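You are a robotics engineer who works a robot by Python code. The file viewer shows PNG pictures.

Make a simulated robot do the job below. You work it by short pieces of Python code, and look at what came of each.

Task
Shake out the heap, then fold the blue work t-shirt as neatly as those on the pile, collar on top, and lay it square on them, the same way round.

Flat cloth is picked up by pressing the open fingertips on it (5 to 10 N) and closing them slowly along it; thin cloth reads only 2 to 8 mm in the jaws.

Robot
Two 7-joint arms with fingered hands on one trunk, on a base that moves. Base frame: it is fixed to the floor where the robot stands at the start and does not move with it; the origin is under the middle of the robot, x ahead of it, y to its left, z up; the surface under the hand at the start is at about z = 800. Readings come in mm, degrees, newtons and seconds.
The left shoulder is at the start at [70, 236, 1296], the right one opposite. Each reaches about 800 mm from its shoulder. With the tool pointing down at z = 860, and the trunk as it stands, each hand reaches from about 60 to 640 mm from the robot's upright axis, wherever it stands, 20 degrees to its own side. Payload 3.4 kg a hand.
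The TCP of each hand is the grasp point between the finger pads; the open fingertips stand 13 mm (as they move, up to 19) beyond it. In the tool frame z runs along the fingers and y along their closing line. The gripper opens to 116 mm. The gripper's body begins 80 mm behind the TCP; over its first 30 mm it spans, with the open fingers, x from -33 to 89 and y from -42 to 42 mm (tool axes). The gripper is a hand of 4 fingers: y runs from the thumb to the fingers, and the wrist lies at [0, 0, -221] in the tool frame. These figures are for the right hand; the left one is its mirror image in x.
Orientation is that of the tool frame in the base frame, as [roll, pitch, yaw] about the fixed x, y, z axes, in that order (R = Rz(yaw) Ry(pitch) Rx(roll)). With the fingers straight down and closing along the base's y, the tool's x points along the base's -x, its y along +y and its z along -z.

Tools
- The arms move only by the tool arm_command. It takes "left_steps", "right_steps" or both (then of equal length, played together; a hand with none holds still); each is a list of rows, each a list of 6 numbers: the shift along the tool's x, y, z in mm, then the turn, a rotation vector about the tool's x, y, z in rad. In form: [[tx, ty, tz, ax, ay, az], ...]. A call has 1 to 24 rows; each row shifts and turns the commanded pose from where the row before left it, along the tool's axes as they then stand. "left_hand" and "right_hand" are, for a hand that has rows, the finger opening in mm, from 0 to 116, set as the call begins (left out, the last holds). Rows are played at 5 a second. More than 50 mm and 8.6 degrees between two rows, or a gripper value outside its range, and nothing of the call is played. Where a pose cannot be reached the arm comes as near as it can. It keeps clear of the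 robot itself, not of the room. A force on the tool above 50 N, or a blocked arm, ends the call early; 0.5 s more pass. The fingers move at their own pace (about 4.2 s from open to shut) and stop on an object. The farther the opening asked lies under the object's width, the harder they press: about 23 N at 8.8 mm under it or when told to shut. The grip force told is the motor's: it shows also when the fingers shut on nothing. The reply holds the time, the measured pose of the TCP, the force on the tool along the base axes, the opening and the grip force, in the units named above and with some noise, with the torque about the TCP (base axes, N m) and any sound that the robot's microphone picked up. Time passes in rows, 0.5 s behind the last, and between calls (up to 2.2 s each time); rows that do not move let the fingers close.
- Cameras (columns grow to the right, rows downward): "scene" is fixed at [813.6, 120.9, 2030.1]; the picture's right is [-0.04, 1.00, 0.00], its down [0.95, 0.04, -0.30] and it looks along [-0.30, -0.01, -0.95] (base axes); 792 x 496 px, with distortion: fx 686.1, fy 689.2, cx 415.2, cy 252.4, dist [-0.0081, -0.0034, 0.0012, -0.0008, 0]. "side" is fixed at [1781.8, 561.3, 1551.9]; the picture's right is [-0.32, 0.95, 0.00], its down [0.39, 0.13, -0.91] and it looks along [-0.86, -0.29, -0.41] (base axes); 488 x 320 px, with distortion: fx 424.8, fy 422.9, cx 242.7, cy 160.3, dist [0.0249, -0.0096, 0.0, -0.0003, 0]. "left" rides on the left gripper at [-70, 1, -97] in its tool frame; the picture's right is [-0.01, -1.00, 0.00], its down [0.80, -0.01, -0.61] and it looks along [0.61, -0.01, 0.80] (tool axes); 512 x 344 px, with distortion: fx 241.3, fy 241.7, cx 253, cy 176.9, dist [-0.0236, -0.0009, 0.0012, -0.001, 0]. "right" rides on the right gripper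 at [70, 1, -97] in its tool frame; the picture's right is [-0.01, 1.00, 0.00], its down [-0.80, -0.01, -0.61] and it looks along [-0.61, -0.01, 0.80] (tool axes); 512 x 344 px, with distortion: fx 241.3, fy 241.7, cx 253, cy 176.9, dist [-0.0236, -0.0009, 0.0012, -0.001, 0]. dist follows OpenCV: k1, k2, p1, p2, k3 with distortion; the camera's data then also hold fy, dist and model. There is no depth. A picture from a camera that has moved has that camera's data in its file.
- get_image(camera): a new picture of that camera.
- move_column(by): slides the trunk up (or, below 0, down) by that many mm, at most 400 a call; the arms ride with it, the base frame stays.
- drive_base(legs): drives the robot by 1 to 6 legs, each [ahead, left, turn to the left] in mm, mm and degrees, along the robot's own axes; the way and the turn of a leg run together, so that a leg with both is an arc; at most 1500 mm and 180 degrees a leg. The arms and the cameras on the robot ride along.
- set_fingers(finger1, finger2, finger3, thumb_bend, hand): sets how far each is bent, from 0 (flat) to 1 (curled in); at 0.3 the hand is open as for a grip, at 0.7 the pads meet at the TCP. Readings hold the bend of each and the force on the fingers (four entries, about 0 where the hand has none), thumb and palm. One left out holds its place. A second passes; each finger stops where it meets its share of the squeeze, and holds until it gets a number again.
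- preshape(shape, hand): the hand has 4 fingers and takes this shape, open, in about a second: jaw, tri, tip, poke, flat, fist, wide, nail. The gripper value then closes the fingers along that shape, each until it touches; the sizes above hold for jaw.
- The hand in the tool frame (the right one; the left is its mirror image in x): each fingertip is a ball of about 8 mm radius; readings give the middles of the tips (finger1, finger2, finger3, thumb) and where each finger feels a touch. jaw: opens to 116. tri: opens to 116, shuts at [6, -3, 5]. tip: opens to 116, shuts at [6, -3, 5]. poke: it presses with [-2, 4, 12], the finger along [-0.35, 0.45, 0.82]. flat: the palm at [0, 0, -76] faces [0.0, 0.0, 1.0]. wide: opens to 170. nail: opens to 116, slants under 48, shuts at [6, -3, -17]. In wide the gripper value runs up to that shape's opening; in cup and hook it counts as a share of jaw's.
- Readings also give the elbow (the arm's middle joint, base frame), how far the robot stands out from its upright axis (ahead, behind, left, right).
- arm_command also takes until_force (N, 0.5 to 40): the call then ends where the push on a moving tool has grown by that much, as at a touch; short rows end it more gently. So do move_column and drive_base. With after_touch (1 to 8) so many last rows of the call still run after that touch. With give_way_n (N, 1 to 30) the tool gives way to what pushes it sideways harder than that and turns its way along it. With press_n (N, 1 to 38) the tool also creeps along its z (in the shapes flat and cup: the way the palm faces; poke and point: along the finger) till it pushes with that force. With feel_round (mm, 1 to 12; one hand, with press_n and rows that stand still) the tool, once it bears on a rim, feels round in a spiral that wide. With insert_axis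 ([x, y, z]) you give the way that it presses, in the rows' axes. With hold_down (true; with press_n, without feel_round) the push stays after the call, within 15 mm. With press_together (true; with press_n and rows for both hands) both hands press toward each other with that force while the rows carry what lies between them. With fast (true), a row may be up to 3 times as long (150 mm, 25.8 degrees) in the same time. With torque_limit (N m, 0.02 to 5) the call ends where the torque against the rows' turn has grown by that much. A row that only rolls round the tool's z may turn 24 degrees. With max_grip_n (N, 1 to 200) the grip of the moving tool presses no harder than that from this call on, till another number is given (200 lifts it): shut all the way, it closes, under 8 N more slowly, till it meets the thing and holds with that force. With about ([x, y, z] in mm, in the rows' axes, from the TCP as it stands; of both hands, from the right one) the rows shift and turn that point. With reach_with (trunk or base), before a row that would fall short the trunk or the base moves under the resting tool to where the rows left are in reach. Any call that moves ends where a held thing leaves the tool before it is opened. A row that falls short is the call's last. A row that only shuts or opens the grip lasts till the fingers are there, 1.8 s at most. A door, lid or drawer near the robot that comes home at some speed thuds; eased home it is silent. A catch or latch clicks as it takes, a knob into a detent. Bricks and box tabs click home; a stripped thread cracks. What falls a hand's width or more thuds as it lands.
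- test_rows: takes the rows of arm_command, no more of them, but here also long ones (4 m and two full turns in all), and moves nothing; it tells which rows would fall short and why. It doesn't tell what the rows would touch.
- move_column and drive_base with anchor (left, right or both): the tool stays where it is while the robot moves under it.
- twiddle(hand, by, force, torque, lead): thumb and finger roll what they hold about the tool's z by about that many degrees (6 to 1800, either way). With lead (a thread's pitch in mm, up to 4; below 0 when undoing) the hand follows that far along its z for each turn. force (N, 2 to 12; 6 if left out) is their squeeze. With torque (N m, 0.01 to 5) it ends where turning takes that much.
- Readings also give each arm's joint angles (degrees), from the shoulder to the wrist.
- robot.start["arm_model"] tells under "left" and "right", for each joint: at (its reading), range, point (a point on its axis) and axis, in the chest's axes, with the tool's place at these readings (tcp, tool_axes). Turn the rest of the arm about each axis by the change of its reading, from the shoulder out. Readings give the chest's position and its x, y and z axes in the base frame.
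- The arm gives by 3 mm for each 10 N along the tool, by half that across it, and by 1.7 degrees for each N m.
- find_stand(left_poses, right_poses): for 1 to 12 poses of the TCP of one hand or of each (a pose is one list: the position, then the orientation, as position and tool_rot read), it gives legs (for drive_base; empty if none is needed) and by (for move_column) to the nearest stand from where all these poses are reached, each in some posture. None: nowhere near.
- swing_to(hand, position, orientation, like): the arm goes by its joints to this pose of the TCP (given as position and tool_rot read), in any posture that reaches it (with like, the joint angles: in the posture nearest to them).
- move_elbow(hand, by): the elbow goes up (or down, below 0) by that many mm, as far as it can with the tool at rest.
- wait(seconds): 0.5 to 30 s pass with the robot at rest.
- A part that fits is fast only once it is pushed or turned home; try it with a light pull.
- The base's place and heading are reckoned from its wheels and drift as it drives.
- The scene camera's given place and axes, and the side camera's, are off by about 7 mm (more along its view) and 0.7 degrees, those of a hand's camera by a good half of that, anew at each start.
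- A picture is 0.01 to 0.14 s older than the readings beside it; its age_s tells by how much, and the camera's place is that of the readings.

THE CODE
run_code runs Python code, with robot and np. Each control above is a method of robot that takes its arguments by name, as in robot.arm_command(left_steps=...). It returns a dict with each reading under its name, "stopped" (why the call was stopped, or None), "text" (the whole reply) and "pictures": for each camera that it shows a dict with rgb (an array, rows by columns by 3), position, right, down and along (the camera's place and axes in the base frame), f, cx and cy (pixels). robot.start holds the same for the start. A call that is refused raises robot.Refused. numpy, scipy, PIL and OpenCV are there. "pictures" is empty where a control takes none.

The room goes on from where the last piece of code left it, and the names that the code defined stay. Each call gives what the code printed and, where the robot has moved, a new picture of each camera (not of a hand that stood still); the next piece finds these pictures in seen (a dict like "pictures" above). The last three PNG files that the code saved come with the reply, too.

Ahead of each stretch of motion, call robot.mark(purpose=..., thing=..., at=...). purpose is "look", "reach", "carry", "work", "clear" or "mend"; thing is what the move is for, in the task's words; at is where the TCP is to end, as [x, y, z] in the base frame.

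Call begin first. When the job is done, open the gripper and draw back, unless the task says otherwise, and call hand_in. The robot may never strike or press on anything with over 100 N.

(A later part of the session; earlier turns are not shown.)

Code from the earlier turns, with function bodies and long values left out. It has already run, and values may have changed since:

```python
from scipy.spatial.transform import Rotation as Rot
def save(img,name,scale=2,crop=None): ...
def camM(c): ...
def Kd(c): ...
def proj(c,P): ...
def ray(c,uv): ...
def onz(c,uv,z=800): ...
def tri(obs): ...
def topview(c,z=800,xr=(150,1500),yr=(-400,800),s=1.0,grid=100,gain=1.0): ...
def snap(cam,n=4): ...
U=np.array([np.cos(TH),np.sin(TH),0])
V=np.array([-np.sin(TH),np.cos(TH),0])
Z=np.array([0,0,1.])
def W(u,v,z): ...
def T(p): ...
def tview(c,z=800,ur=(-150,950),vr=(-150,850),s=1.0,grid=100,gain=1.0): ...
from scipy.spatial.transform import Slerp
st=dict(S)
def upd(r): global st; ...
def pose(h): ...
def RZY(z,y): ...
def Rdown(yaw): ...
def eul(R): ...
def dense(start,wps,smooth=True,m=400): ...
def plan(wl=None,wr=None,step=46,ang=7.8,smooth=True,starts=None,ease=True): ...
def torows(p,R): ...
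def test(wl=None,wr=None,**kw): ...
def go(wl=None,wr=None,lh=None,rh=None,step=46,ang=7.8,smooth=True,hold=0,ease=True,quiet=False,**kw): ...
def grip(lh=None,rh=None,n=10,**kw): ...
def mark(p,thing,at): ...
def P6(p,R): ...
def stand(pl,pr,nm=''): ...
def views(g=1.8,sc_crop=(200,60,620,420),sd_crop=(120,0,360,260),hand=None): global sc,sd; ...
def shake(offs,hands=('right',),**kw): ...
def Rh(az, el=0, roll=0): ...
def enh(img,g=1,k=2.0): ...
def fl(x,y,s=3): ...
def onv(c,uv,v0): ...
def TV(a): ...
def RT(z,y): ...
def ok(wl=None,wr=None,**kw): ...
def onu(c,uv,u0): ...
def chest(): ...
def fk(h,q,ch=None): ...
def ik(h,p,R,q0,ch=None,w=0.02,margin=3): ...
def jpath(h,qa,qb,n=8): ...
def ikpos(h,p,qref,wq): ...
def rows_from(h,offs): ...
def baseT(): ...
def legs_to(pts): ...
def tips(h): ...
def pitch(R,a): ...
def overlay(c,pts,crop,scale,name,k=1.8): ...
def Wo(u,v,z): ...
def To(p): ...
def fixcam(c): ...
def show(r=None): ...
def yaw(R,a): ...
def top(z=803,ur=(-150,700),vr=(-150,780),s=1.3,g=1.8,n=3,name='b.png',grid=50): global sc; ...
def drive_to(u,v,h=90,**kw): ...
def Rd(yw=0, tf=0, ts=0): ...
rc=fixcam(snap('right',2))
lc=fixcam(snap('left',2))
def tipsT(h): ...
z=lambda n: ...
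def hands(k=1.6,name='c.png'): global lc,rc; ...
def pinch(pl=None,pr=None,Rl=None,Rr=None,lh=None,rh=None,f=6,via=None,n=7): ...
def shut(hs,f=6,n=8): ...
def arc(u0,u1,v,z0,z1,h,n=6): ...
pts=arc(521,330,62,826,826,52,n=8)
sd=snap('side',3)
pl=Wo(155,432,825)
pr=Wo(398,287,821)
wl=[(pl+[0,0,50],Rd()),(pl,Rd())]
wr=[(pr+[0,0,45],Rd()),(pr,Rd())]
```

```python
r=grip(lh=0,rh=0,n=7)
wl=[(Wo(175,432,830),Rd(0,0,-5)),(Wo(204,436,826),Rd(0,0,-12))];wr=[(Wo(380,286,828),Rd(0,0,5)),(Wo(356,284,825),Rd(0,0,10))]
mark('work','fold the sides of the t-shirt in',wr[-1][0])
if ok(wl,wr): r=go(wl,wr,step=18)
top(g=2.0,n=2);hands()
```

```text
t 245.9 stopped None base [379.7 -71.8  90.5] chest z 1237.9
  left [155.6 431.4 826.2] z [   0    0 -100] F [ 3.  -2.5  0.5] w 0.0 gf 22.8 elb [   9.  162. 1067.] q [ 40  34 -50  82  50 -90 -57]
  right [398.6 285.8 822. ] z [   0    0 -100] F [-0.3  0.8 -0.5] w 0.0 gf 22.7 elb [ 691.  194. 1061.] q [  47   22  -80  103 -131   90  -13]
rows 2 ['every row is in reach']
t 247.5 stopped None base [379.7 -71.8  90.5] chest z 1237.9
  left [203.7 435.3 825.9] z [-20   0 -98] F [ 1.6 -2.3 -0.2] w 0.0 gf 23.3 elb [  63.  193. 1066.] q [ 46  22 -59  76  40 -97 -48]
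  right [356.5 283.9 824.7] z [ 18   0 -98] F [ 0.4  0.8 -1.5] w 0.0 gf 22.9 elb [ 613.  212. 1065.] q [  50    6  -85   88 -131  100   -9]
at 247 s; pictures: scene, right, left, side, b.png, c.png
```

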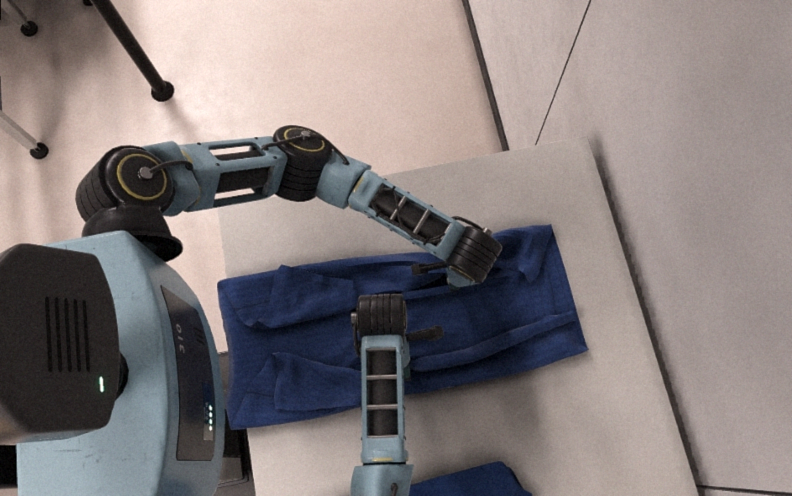

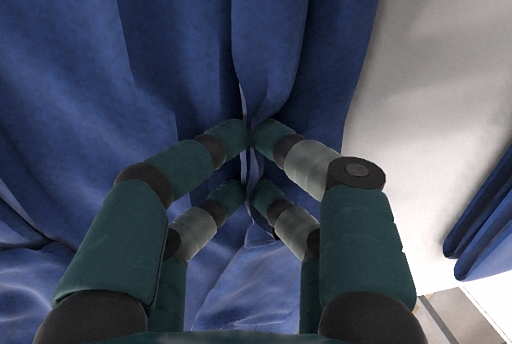

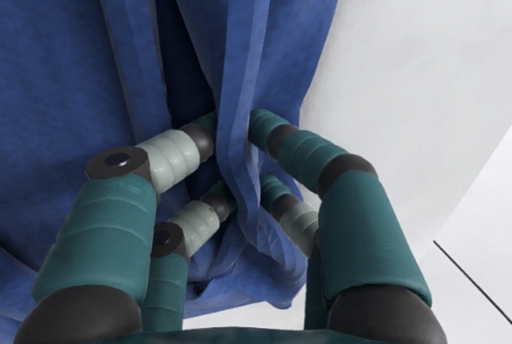

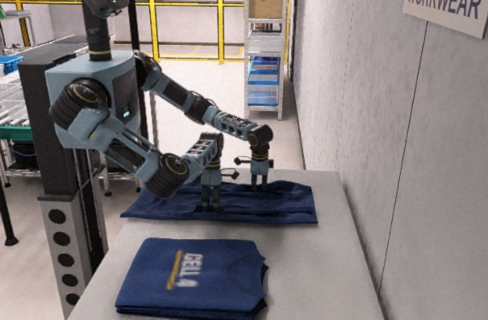

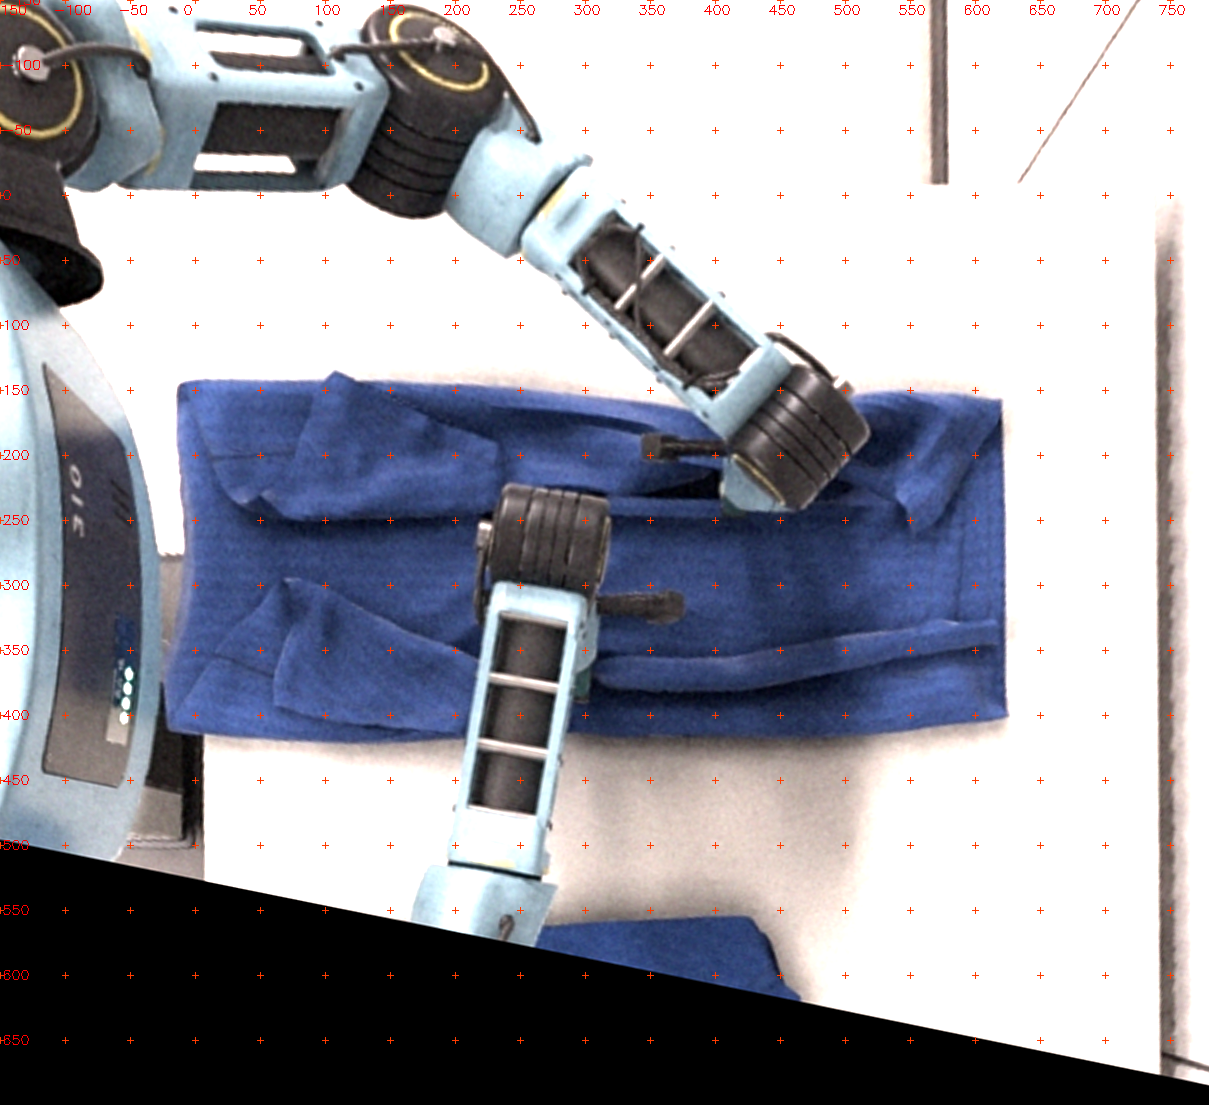

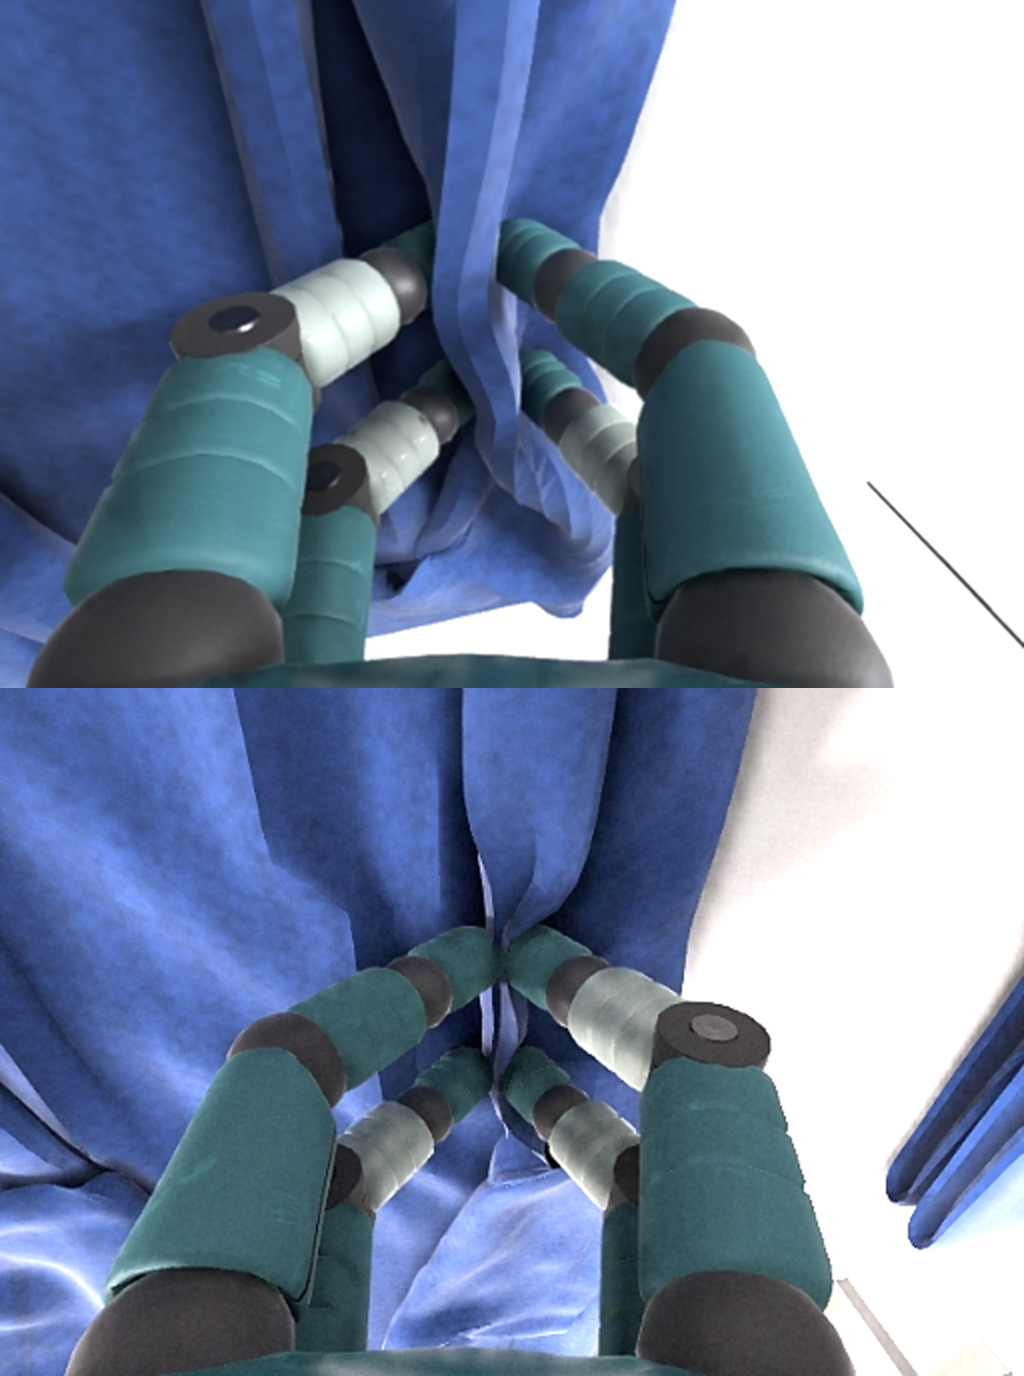

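```python
import inspect
top(); hands()
```

```text
at 247 s; pictures: b.png, c.png
```

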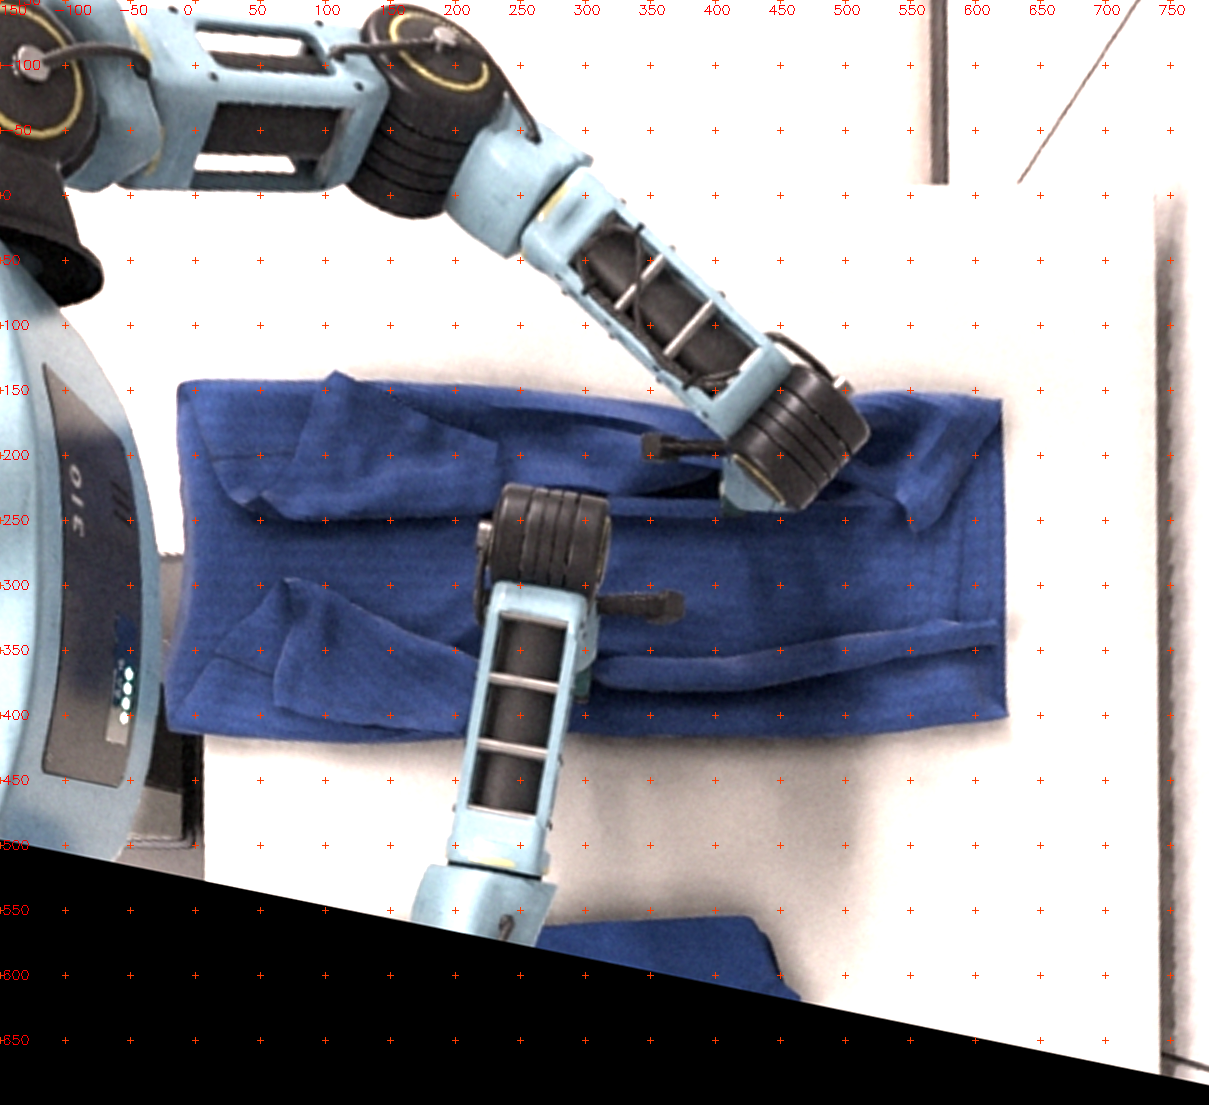

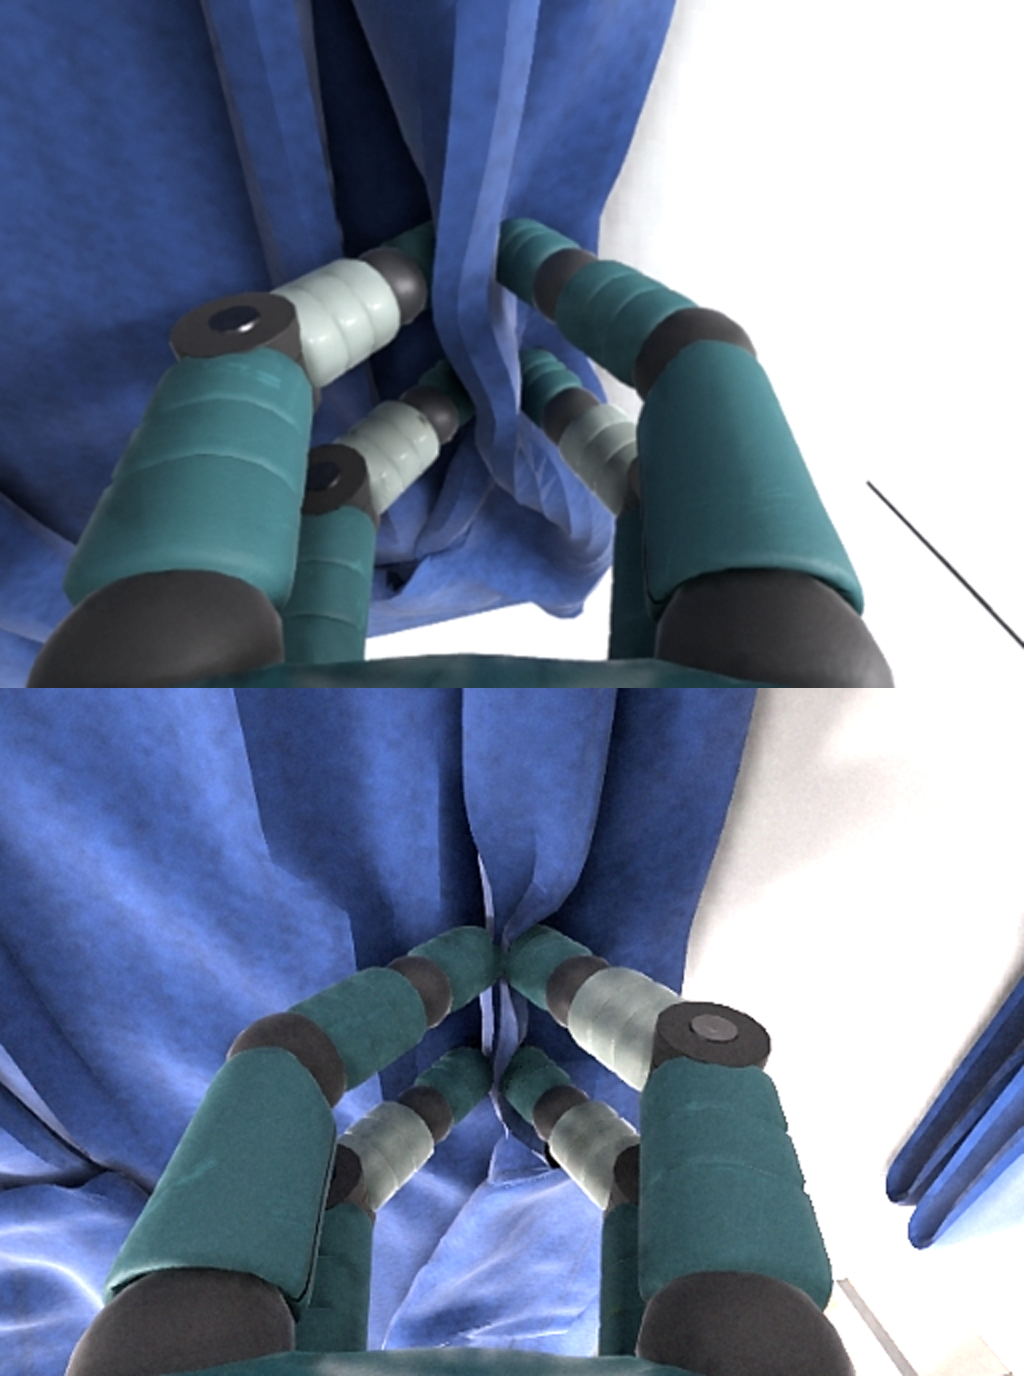

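```python
show()
mark('work','blue work t-shirt: smooth the folded sides',Wo(186,435,820))
Rl=Rd(0,0,-12);Rr=Rd(0,0,10)
r=upd(robot.arm_command(left_steps=z(4),right_steps=z(4),press_n=3));show(r)
pl,Rl_=pose('left');pr,Rr_=pose('right')
dl=Rl_.inv().apply(-U*4.5);dr=Rr_.inv().apply(U*0.8)
r=upd(robot.arm_command(left_steps=[list(dl)+[0,0,0]]*4,right_steps=[list(dr)+[0,0,0]]*4,press_n=3));show(r)
top(g=2.0,n=2)
```

```text
t 247.5 stopped None base [379.7 -71.8  90.5] chest z 1237.9
  left [203.7 435.3 825.9] z [-20   0 -98] F [ 1.6 -2.3 -0.2] w 0.0 gf 23.3 elb [  63.  193. 1066.] q [ 46  22 -59  76  40 -97 -48]
  right [356.5 283.9 824.7] z [ 18   0 -98] F [ 0.4  0.8 -1.5] w 0.0 gf 22.9 elb [ 613.  212. 1065.] q [  50    6  -85   88 -131  100   -9]
t 248.8 stopped None base [379.7 -71.8  90.5] chest z 1237.9
  left [202.8 435.4 822.2] z [-20   0 -98] F [ 2.9 -2.5  0.1] w 0.0 gf 23.1 elb [  63.  193. 1066.] q [ 46  22 -59  75  40 -97 -49]
  right [357.1 283.8 819.4] z [ 18   0 -98] F [-0.3  0.8  0.5] w 0.0 gf 22.8 elb [ 614.  211. 1064.] q [  50    6  -85   88 -131   99   -9]
t 250.1 stopped None base [379.7 -71.8  90.5] chest z 1237.9
  left [185.1 435.6 820.6] z [-20   0 -98] F [ 3.4 -2.3  0.5] w 0.0 gf 23.3 elb [  52.  189. 1066.] q [ 45  24 -58  76  40 -96 -50]
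  right [359.9 283.8 818.1] z [ 18   0 -98] F [-1.2  0.7  2.4] w 0.0 gf 23.1 elb [ 617.  211. 1064.] q [  50    7  -85   88 -131   98   -9]
at 251 s; pictures: scene, right, left, side, b.png
```

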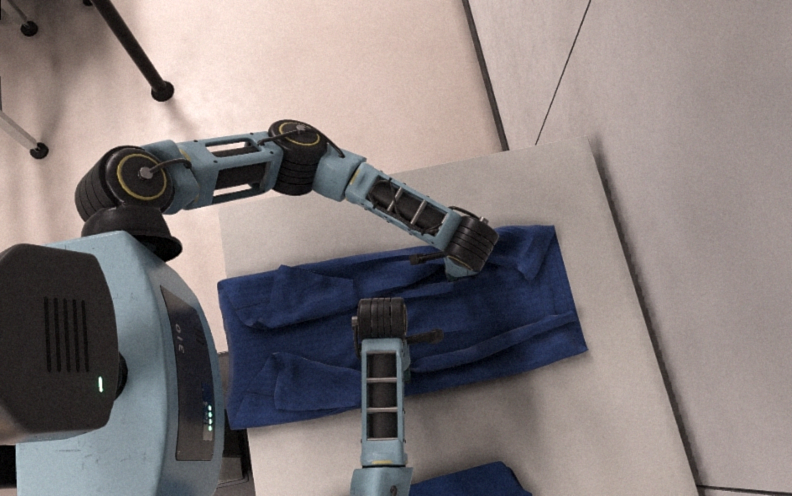

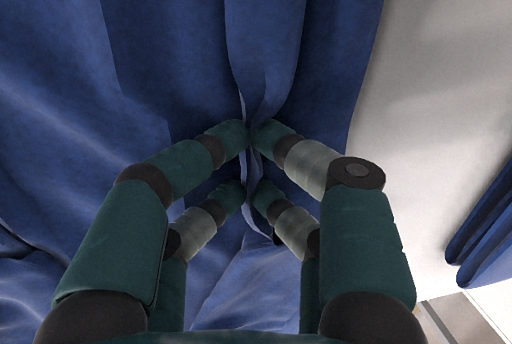

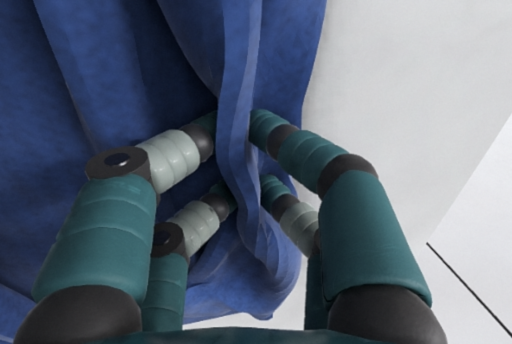

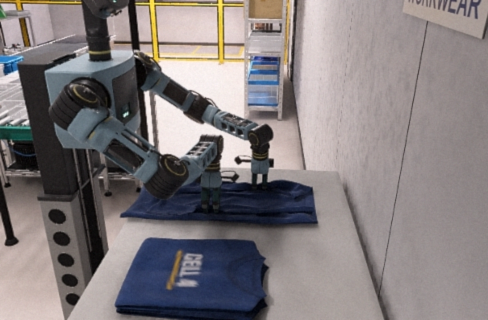

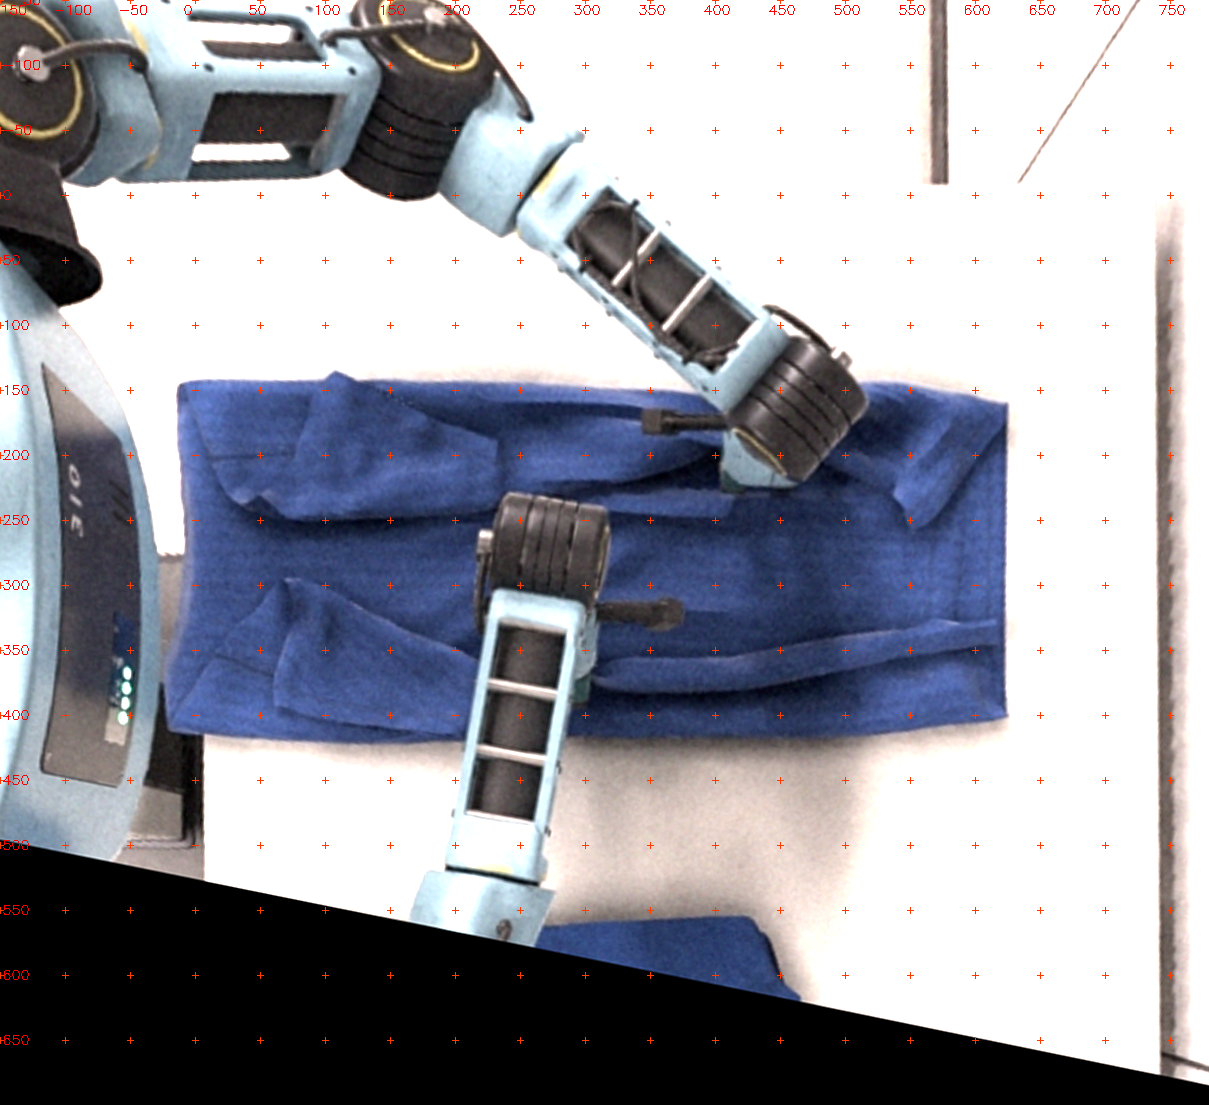

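```python
def chf(u,v,zc,h=90):
    return (Wo(u,v,zc), Rot.from_euler('z',h+13.8,degrees=True).as_matrix())
def track(h,seq,q0,n=5,verbose=True):
    # seq: list of (name,(u,v,z),R,(bu,bv,zc,hd))
    q=np.array(q0,float);prev=None
    for nm,p,R,b in seq:
        p=np.array(p,float);b=np.array(b,float);worst=0
        if prev is None: q,e=ik(h,Wo(*p),R,q,chf(*b));worst=e
        else:
            sl=Slerp([0,1],Rot.concatenate([prev[1],R]))
            for t in np.linspace(0,1,n+1)[1:]:
                q,e=ik(h,Wo(*(prev[0]+(p-prev[0])*t)),sl(t),q,chf(*(prev[2]+(b-prev[2])*t)));worst=max(worst,e)
        prev=(p,R,b)
        if verbose: print(h[0],nm.ljust(8),np.round(q).astype(int),'err %.1f'%worst,'elb',np.round(To(fk(h,q,chf(*b))[2][3])))
    return q
def Rf(h,a,cam='out'):
    # front grasp: closing line across the cloth; a=0 tips toward the wall, 90 down, >90 toward the robot
    d=np.cos(np.radians(a))*V-np.sin(np.radians(a))*Z
    x=U if cam=='out' else -U
    return RZY(d,np.cross(d,x))
for B in [(380,-58,1130,93),(380,-72,1130,93),(380,-72,1100,93)]:
  for tf in (18,25):
    print(B,tf)
    for h,u in(('left',176),('right',383)):
        p,R=pose(h);q0=st[h+'_joint angles']
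        track(h,[('now',To(p),R,(380,-72,1238,90.5)),('grasp',(u,611,821),Rd(0,tf,0),B)],q0)
```

```text
(380, -58, 1130, 93) 18
l now      [ 46  24 -58  74  40 -95 -51] err 0.0 elb [  55.  188. 1068.]
l grasp    [ 65  12 -51  44  43 -76 -70] err 0.0 elb [  95.  249. 1033.]
r now      [  50    6  -85   87 -131   98  -10] err 0.0 elb [ 615.  210. 1065.]
r grasp    [  76  -11  -70   19 -125   69  -56] err 0.1 elb [ 520.  273. 1076.]
(380, -58, 1130, 93) 25
l now      [ 46  24 -58  74  40 -95 -51] err 0.0 elb [  55.  188. 1068.]
l grasp    [ 60  17 -51  57  40 -73 -64] err 0.0 elb [  68.  232. 1011.]
r now      [  50    6  -85   87 -131   98  -10] err 0.0 elb [ 615.  210. 1065.]
r grasp    [  71    0  -74   43 -132   69  -42] err 0.0 elb [ 573.  281. 1050.]
(380, -72, 1130, 93) 18
l now      [ 46  24 -58  74  40 -95 -51] err 0.0 elb [  55.  188. 1068.]
l grasp    [ 69   7 -51  32  44 -73 -74] err 0.0 elb [ 118.  244. 1051.]
r now      [  50    6  -85   87 -131   98  -10] err 0.0 elb [ 615.  210. 1065.]
r grasp    [  77  -14  -71   11 -124   65  -59] err 7.7 elb [ 507.  256. 1083.]
(380, -72, 1130, 93) 25
l now      [ 46  24 -58  74  40 -95 -51] err 0.0 elb [  55.  188. 1068.]
l grasp    [ 62  14 -51  50  40 -71 -67] err 0.0 elb [  83.  227. 1021.]
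r now      [  50    6  -85   87 -131   98  -10] err 0.0 elb [ 615.  210. 1065.]
r grasp    [  73   -5  -73   32 -131   66  -47] err 0.0 elb [ 549.  265. 1060.]
(380, -72, 1100, 93) 18
l now      [ 46  24 -58  74  40 -95 -51] err 0.0 elb [  55.  188. 1068.]
l grasp    [ 71   8 -50  37  44 -77 -73] err 0.0 elb [ 110.  245. 1027.]
r now      [  50    6  -85   87 -131   98  -10] err 0.0 elb [ 615.  210. 1065.]
r grasp    [  80  -14  -69   12 -123   68  -60] err 4.8 elb [ 506.  258. 1067.]
(380, -72, 1100, 93) 25
l now      [ 46  24 -58  74  40 -95 -51] err 0.0 elb [  55.  188. 1068.]
l grasp    [ 64  15 -51  53  41 -75 -66] err 0.0 elb [  78.  230. 1000.]
r now      [  50    6  -85   87 -131   98  -10] err 0.0 elb [ 615.  210. 1065.]
r grasp    [  75   -3  -72   37 -130   70  -46] err 0.0 elb [ 559.  269. 1039.]
at 251 s; pictures: none, as the robot has not moved
```

```python
B0=(380,-72,1130,90.5);B1=(380,-477,1130,90.5)
for h,u,ug,up in(('left',176,190,615),('right',383,368,793)):
  for cam in ('out','in'):
    p,R=pose(h);q0=st[h+'_joint angles']
    c = 'out' if cam=='out' else 'in'
    print('----',h,cam)
    seq=[('now',To(p),R,(380,-72,1238,90.5)),('grasp',(u,611,823),Rd(0,27,0),B0),
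     ('lift',(u,520,940),Rd(0,40,0),B0),('drive',(u,115,940),Rd(0,40,0),B1),('lay',(u,5,835),Rd(0,75,0),B1),
     ('back',(u,-90,840),Rd(0,80,0),B1),
     ('Fg',(ug,-25,805),Rf(h,0,c),B1),
     ('Flift',(ug,100,1000),Rf(h,50,c),(380,-477,1200,90.5)),
     ('Fhang',(ug,120,1200),Rf(h,80,c),(380,-477,1400,90.5)),
     ('Fhang2',(up,100,1200),Rf(h,90,c),(704,-370,1400,90.5)),
     ('Fmid',(up,300,1000),Rf(h,100,c),(704,-170,1300,90.5)),
     ('Fend',(up,410,865),Rf(h,120,c),(704,-60,1280,90.5))]
    track(h,seq,q0)
```

```text
---- left out
l now      [ 46  24 -58  74  40 -95 -51] err 0.0 elb [  55.  188. 1068.]
l grasp    [ 59  21 -50  59  39 -71 -63] err 0.0 elb [  66.  226. 1009.]
l lift     [ 50  41 -44 108  36 -85 -46] err 0.0 elb [ -22.  171. 1004.]
l drive    [ 50  41 -44 108  36 -85 -46] err 0.0 elb [ -22. -234. 1004.]
l lay      [  7  56 -53 126 -41 -58   1] err 0.0 elb [ -69. -377.  960.]
l back     [ -7  63 -59 135 -64 -68  12] err 0.0 elb [ -88. -418.  983.]
l Fg       [  8  51 -68 113 -74 -66 -67] err 0.0 elb [ -51. -377.  940.]
l Flift    [  52   44  -51  111   37  -83 -129] err 0.0 elb [ -30. -235. 1084.]
l Fhang    [  69   26  -51   74   56 -102 -146] err 0.0 elb [  43. -169. 1324.]
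l Fhang2   [  68   24  -59   95   70 -112 -119] err 0.0 elb [ 378.  -60. 1317.]
l Fmid     [  61   21  -64   81   69 -105 -127] err 0.0 elb [ 394.  132. 1184.]
l Fend     [  64   -9  -69   12   70  -98 -160] err 1.2 elb [ 536.  248. 1174.]
---- left in
l now      [ 46  24 -58  74  40 -95 -51] err 0.0 elb [  55.  188. 1068.]
l grasp    [ 59  21 -50  59  39 -71 -63] err 0.0 elb [  66.  226. 1009.]
l lift     [ 50  41 -44 108  36 -85 -46] err 0.0 elb [ -22.  171. 1004.]
l drive    [ 50  41 -44 108  36 -85 -46] err 0.0 elb [ -22. -234. 1004.]
l lay      [  7  56 -53 126 -41 -58   1] err 0.0 elb [ -69. -377.  960.]
l back     [ -7  63 -59 135 -64 -68  12] err 0.0 elb [ -88. -418.  983.]
l Fg       [ -4  46 -54 113 -79 -58 111] err 0.0 elb [ -37. -413.  923.]
l Flift    [ 45  39 -42 111  32 -87  45] err 0.0 elb [ -13. -239. 1057.]
l Fhang    [  64   22  -43   74   48 -106   31] err 0.0 elb [  57. -169. 1307.]
l Fhang2   [  68   24  -59   95   70 -112   61] err 0.0 elb [ 378.  -60. 1317.]
l Fmid     [  61   21  -64   81   69 -105   53] err 0.0 elb [ 394.  132. 1183.]
l Fend     [ 64  -9 -69  12  70 -98  20] err 1.1 elb [ 536.  248. 1174.]
---- right out
r now      [  50    6  -85   87 -131   98  -10] err 0.0 elb [ 615.  210. 1065.]
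r grasp    [  74  -10  -74   26 -131   63  -49] err 0.0 elb [ 538.  252. 1064.]
r lift     [  74   16  -75   90 -143   87  -20] err 0.0 elb [ 660.  259. 1064.]
r drive    [  74   16  -75   90 -143   87  -20] err 0.0 elb [ 660. -146. 1064.]
r lay      [  95   -8 -141  107 -161   96   57] err 0.0 elb [ 558. -140. 1132.]
r back     [  94  -20 -144  117 -152  112   68] err 7.6 elb [ 505. -157. 1127.]
r Fg       [  82  -18 -144   95 -161  110  148] err 25.6 elb [ 513. -160. 1073.]
r Flift    [ 110    9 -118   92 -113   61   94] err 0.2 elb [ 630. -147. 1284.]
r Fhang    [  99   -2 -105   49  -81   78   50] err 0.0 elb [ 578. -139. 1437.]
r Fhang2   [ 106   30 -106   96  -77   81   64] err 0.0 elb [1051.  -58. 1463.]
r Fmid     [  94   24 -110   83  -75   78   56] err 0.0 elb [1024.  160. 1308.]
r Fend     [  70   -4 -110   21  -67   92   24] err 0.1 elb [ 892.  260. 1180.]
---- right in
r now      [  50    6  -85   87 -131   98  -10] err 0.0 elb [ 615.  210. 1065.]
r grasp    [  74  -10  -74   26 -131   63  -49] err 0.0 elb [ 538.  252. 1064.]
r lift     [  74   16  -75   90 -143   87  -20] err 0.0 elb [ 660.  259. 1064.]
r drive    [  74   16  -75   90 -143   87  -20] err 0.0 elb [ 660. -146. 1064.]
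r lay      [  95   -8 -141  107 -161   96   57] err 0.0 elb [ 558. -140. 1132.]
r back     [  94  -20 -144  117 -152  112   68] err 7.6 elb [ 505. -157. 1127.]
r Fg       [  82  -18 -144   95 -161  110  -32] err 25.6 elb [ 513. -160. 1073.]
r Flift    [ 111    9 -118   92 -113   61  -86] err 0.2 elb [ 630. -147. 1284.]
r Fhang    [  99   -2 -105   49  -81   78 -130] err 0.0 elb [ 578. -139. 1437.]
r Fhang2   [ 106   30 -106   96  -77   81 -116] err 0.0 elb [1051.  -58. 1463.]
r Fmid     [  94   24 -110   83  -75   78 -124] err 0.0 elb [1024.  160. 1308.]
r Fend     [  70   -4 -110   21  -67   92 -156] err 0.1 elb [ 892.  260. 1180.]
at 251 s; pictures: none, as the robot has not moved
```

```python
Rm=lambda tf,yw=0,ts=0: Rd(180+yw,tf,ts)   # right hand, mirror of the left
# look at the joint-space swing of the right wrist beforehand
B0=(380,-72,1130,90.5)
p,R=pose('right')
for (pa,ta,pb,tb) in [((420,470,960),50,(400,540,940),45),((440,480,960),55,(390,560,930),45)]:
    qa=track('right',[('now',To(p),R,(380,-72,1238,90.5)),('a',pa,Rd(0,ta,0),B0)],st['right_joint angles'])
    qb,e=ik('right',Wo(*pb),Rm(tb),np.array([55,20,-55,60,40,-60,-50.]),chf(*B0));print(np.round(qb),e)
    for t in np.linspace(0,1,7):
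        a,b,pts=fk('right',qa+(qb-qa)*t,chf(*B0));print('   ',np.round(To(a)),np.round(To(pts[5])))
mark('clear','blue work t-shirt: side flaps',Wo(176,560,900))
grip(lh=30,rh=30,n=4)
```

```text
r now      [  50    6  -85   87 -131   98  -10] err 0.0 elb [ 615.  210. 1065.]
r a        [  71   27  -77  114 -153   92  -12] err 0.0 elb [ 715.  242. 1055.]
[ 61.  14. -62.  91.  21. -87. -30.] 0.009003811132946354
    [420. 470. 960.] [ 420.  300. 1102.]
    [286. 398. 945.] [ 415.  315. 1104.]
    [ 200.  346. 1038.] [ 410.  329. 1105.]
    [ 197.  390. 1158.] [ 406.  343. 1105.]
    [ 261.  505. 1186.] [ 404.  357. 1104.]
    [ 343.  583. 1085.] [ 401.  370. 1101.]
    [400. 540. 940.] [ 400.  383. 1097.]
r now      [  50    6  -85   87 -131   98  -10] err 0.0 elb [ 615.  210. 1065.]
r a        [  71   32  -79  117 -159   88  -11] err 0.0 elb [ 736.  232. 1054.]
[ 62.  11. -62.  84.  20. -83. -31.] 0.00834842492587826
    [440. 480. 960.] [ 440.  299. 1087.]
    [306. 417. 935.] [ 430.  318. 1090.]
    [ 213.  368. 1019.] [ 420.  337. 1092.]
    [ 202.  411. 1137.] [ 411.  355. 1093.]
    [ 262.  524. 1170.] [ 404.  372. 1093.]
    [ 341.  602. 1074.] [ 397.  388. 1091.]
    [390. 560. 930.] [ 390.  403. 1087.]
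t 253.2 stopped None base [379.7 -71.8  90.5] chest z 1237.9
  left [184.8 435.9 820. ] z [-20   0 -98] F [ 2.4 -2.  -1.1] w 20.5 gf 1.3 elb [  51.  189. 1066.] q [ 45  24 -58  76  40 -96 -50]
  right [360.  284.2 818.3] z [ 18   0 -98] F [ 0.   0.6 -1.3] w 16.9 gf 1.4 elb [ 617.  211. 1064.] q [  50    6  -85   88 -131   99   -9]
at 253 s; pictures: scene, right, left, side
```

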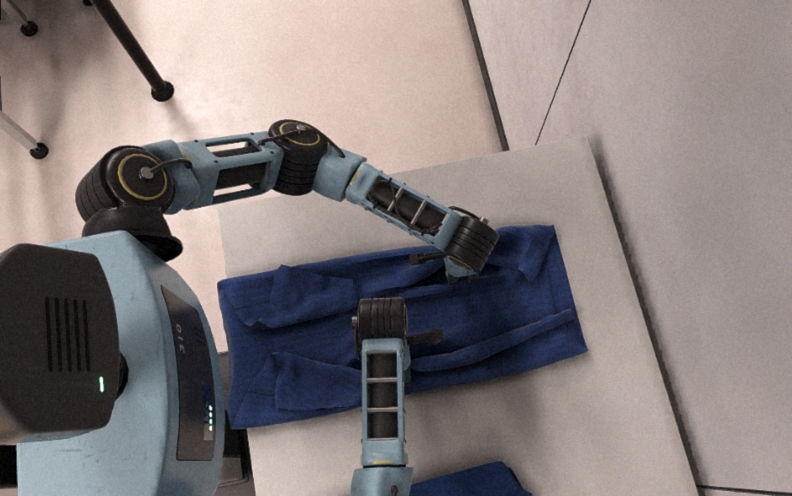

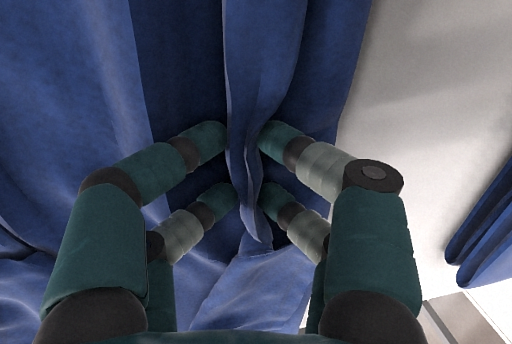

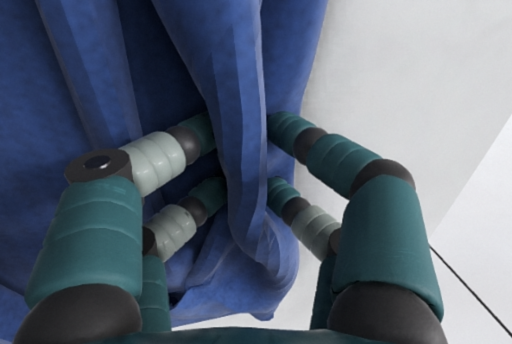

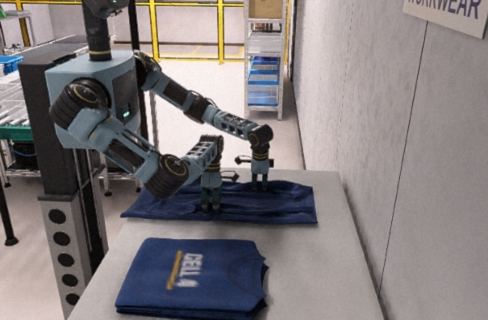

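```python
wl=[(Wo(186,440,860),Rd(0,2,-10)),(Wo(180,510,950),Rd(0,18,-4)),(Wo(176,580,990),Rd(0,27,0))]
wr=[(Wo(360,290,860),Rd(0,2,8)),(Wo(372,430,950),Rd(0,18,4)),(Wo(383,580,990),Rd(0,27,0))]
if ok(wl,wr):
    mark('reach','blue work t-shirt: hem corners',Wo(176,611,823))
    go(wl,wr,lh=50,rh=50,quiet=True)
    r=upd(robot.move_column(by=-110));show(r)
    top(g=2.0,n=2);hands()
```

```text
rows 10 ['every row is in reach']
t 258.5 stopped None base [379.7 -71.8  90.5] chest z 1127.8
  left [176.5 579.1 881.2] z [  0  46 -89] F [ 2.6 -2.5  0.3] w 49.5 gf 0.0 elb [  31.  216. 1010.] q [ 58  28 -47  78  41 -84 -57]
  right [383.5 580.7 878.9] z [  0  46 -89] F [-1.  2. -1.] w 49.7 gf 0.0 elb [ 606.  266. 1067.] q [  76    4  -75   58 -131   77  -37]
at 258 s; pictures: scene, right, left, side, b.png, c.png
```

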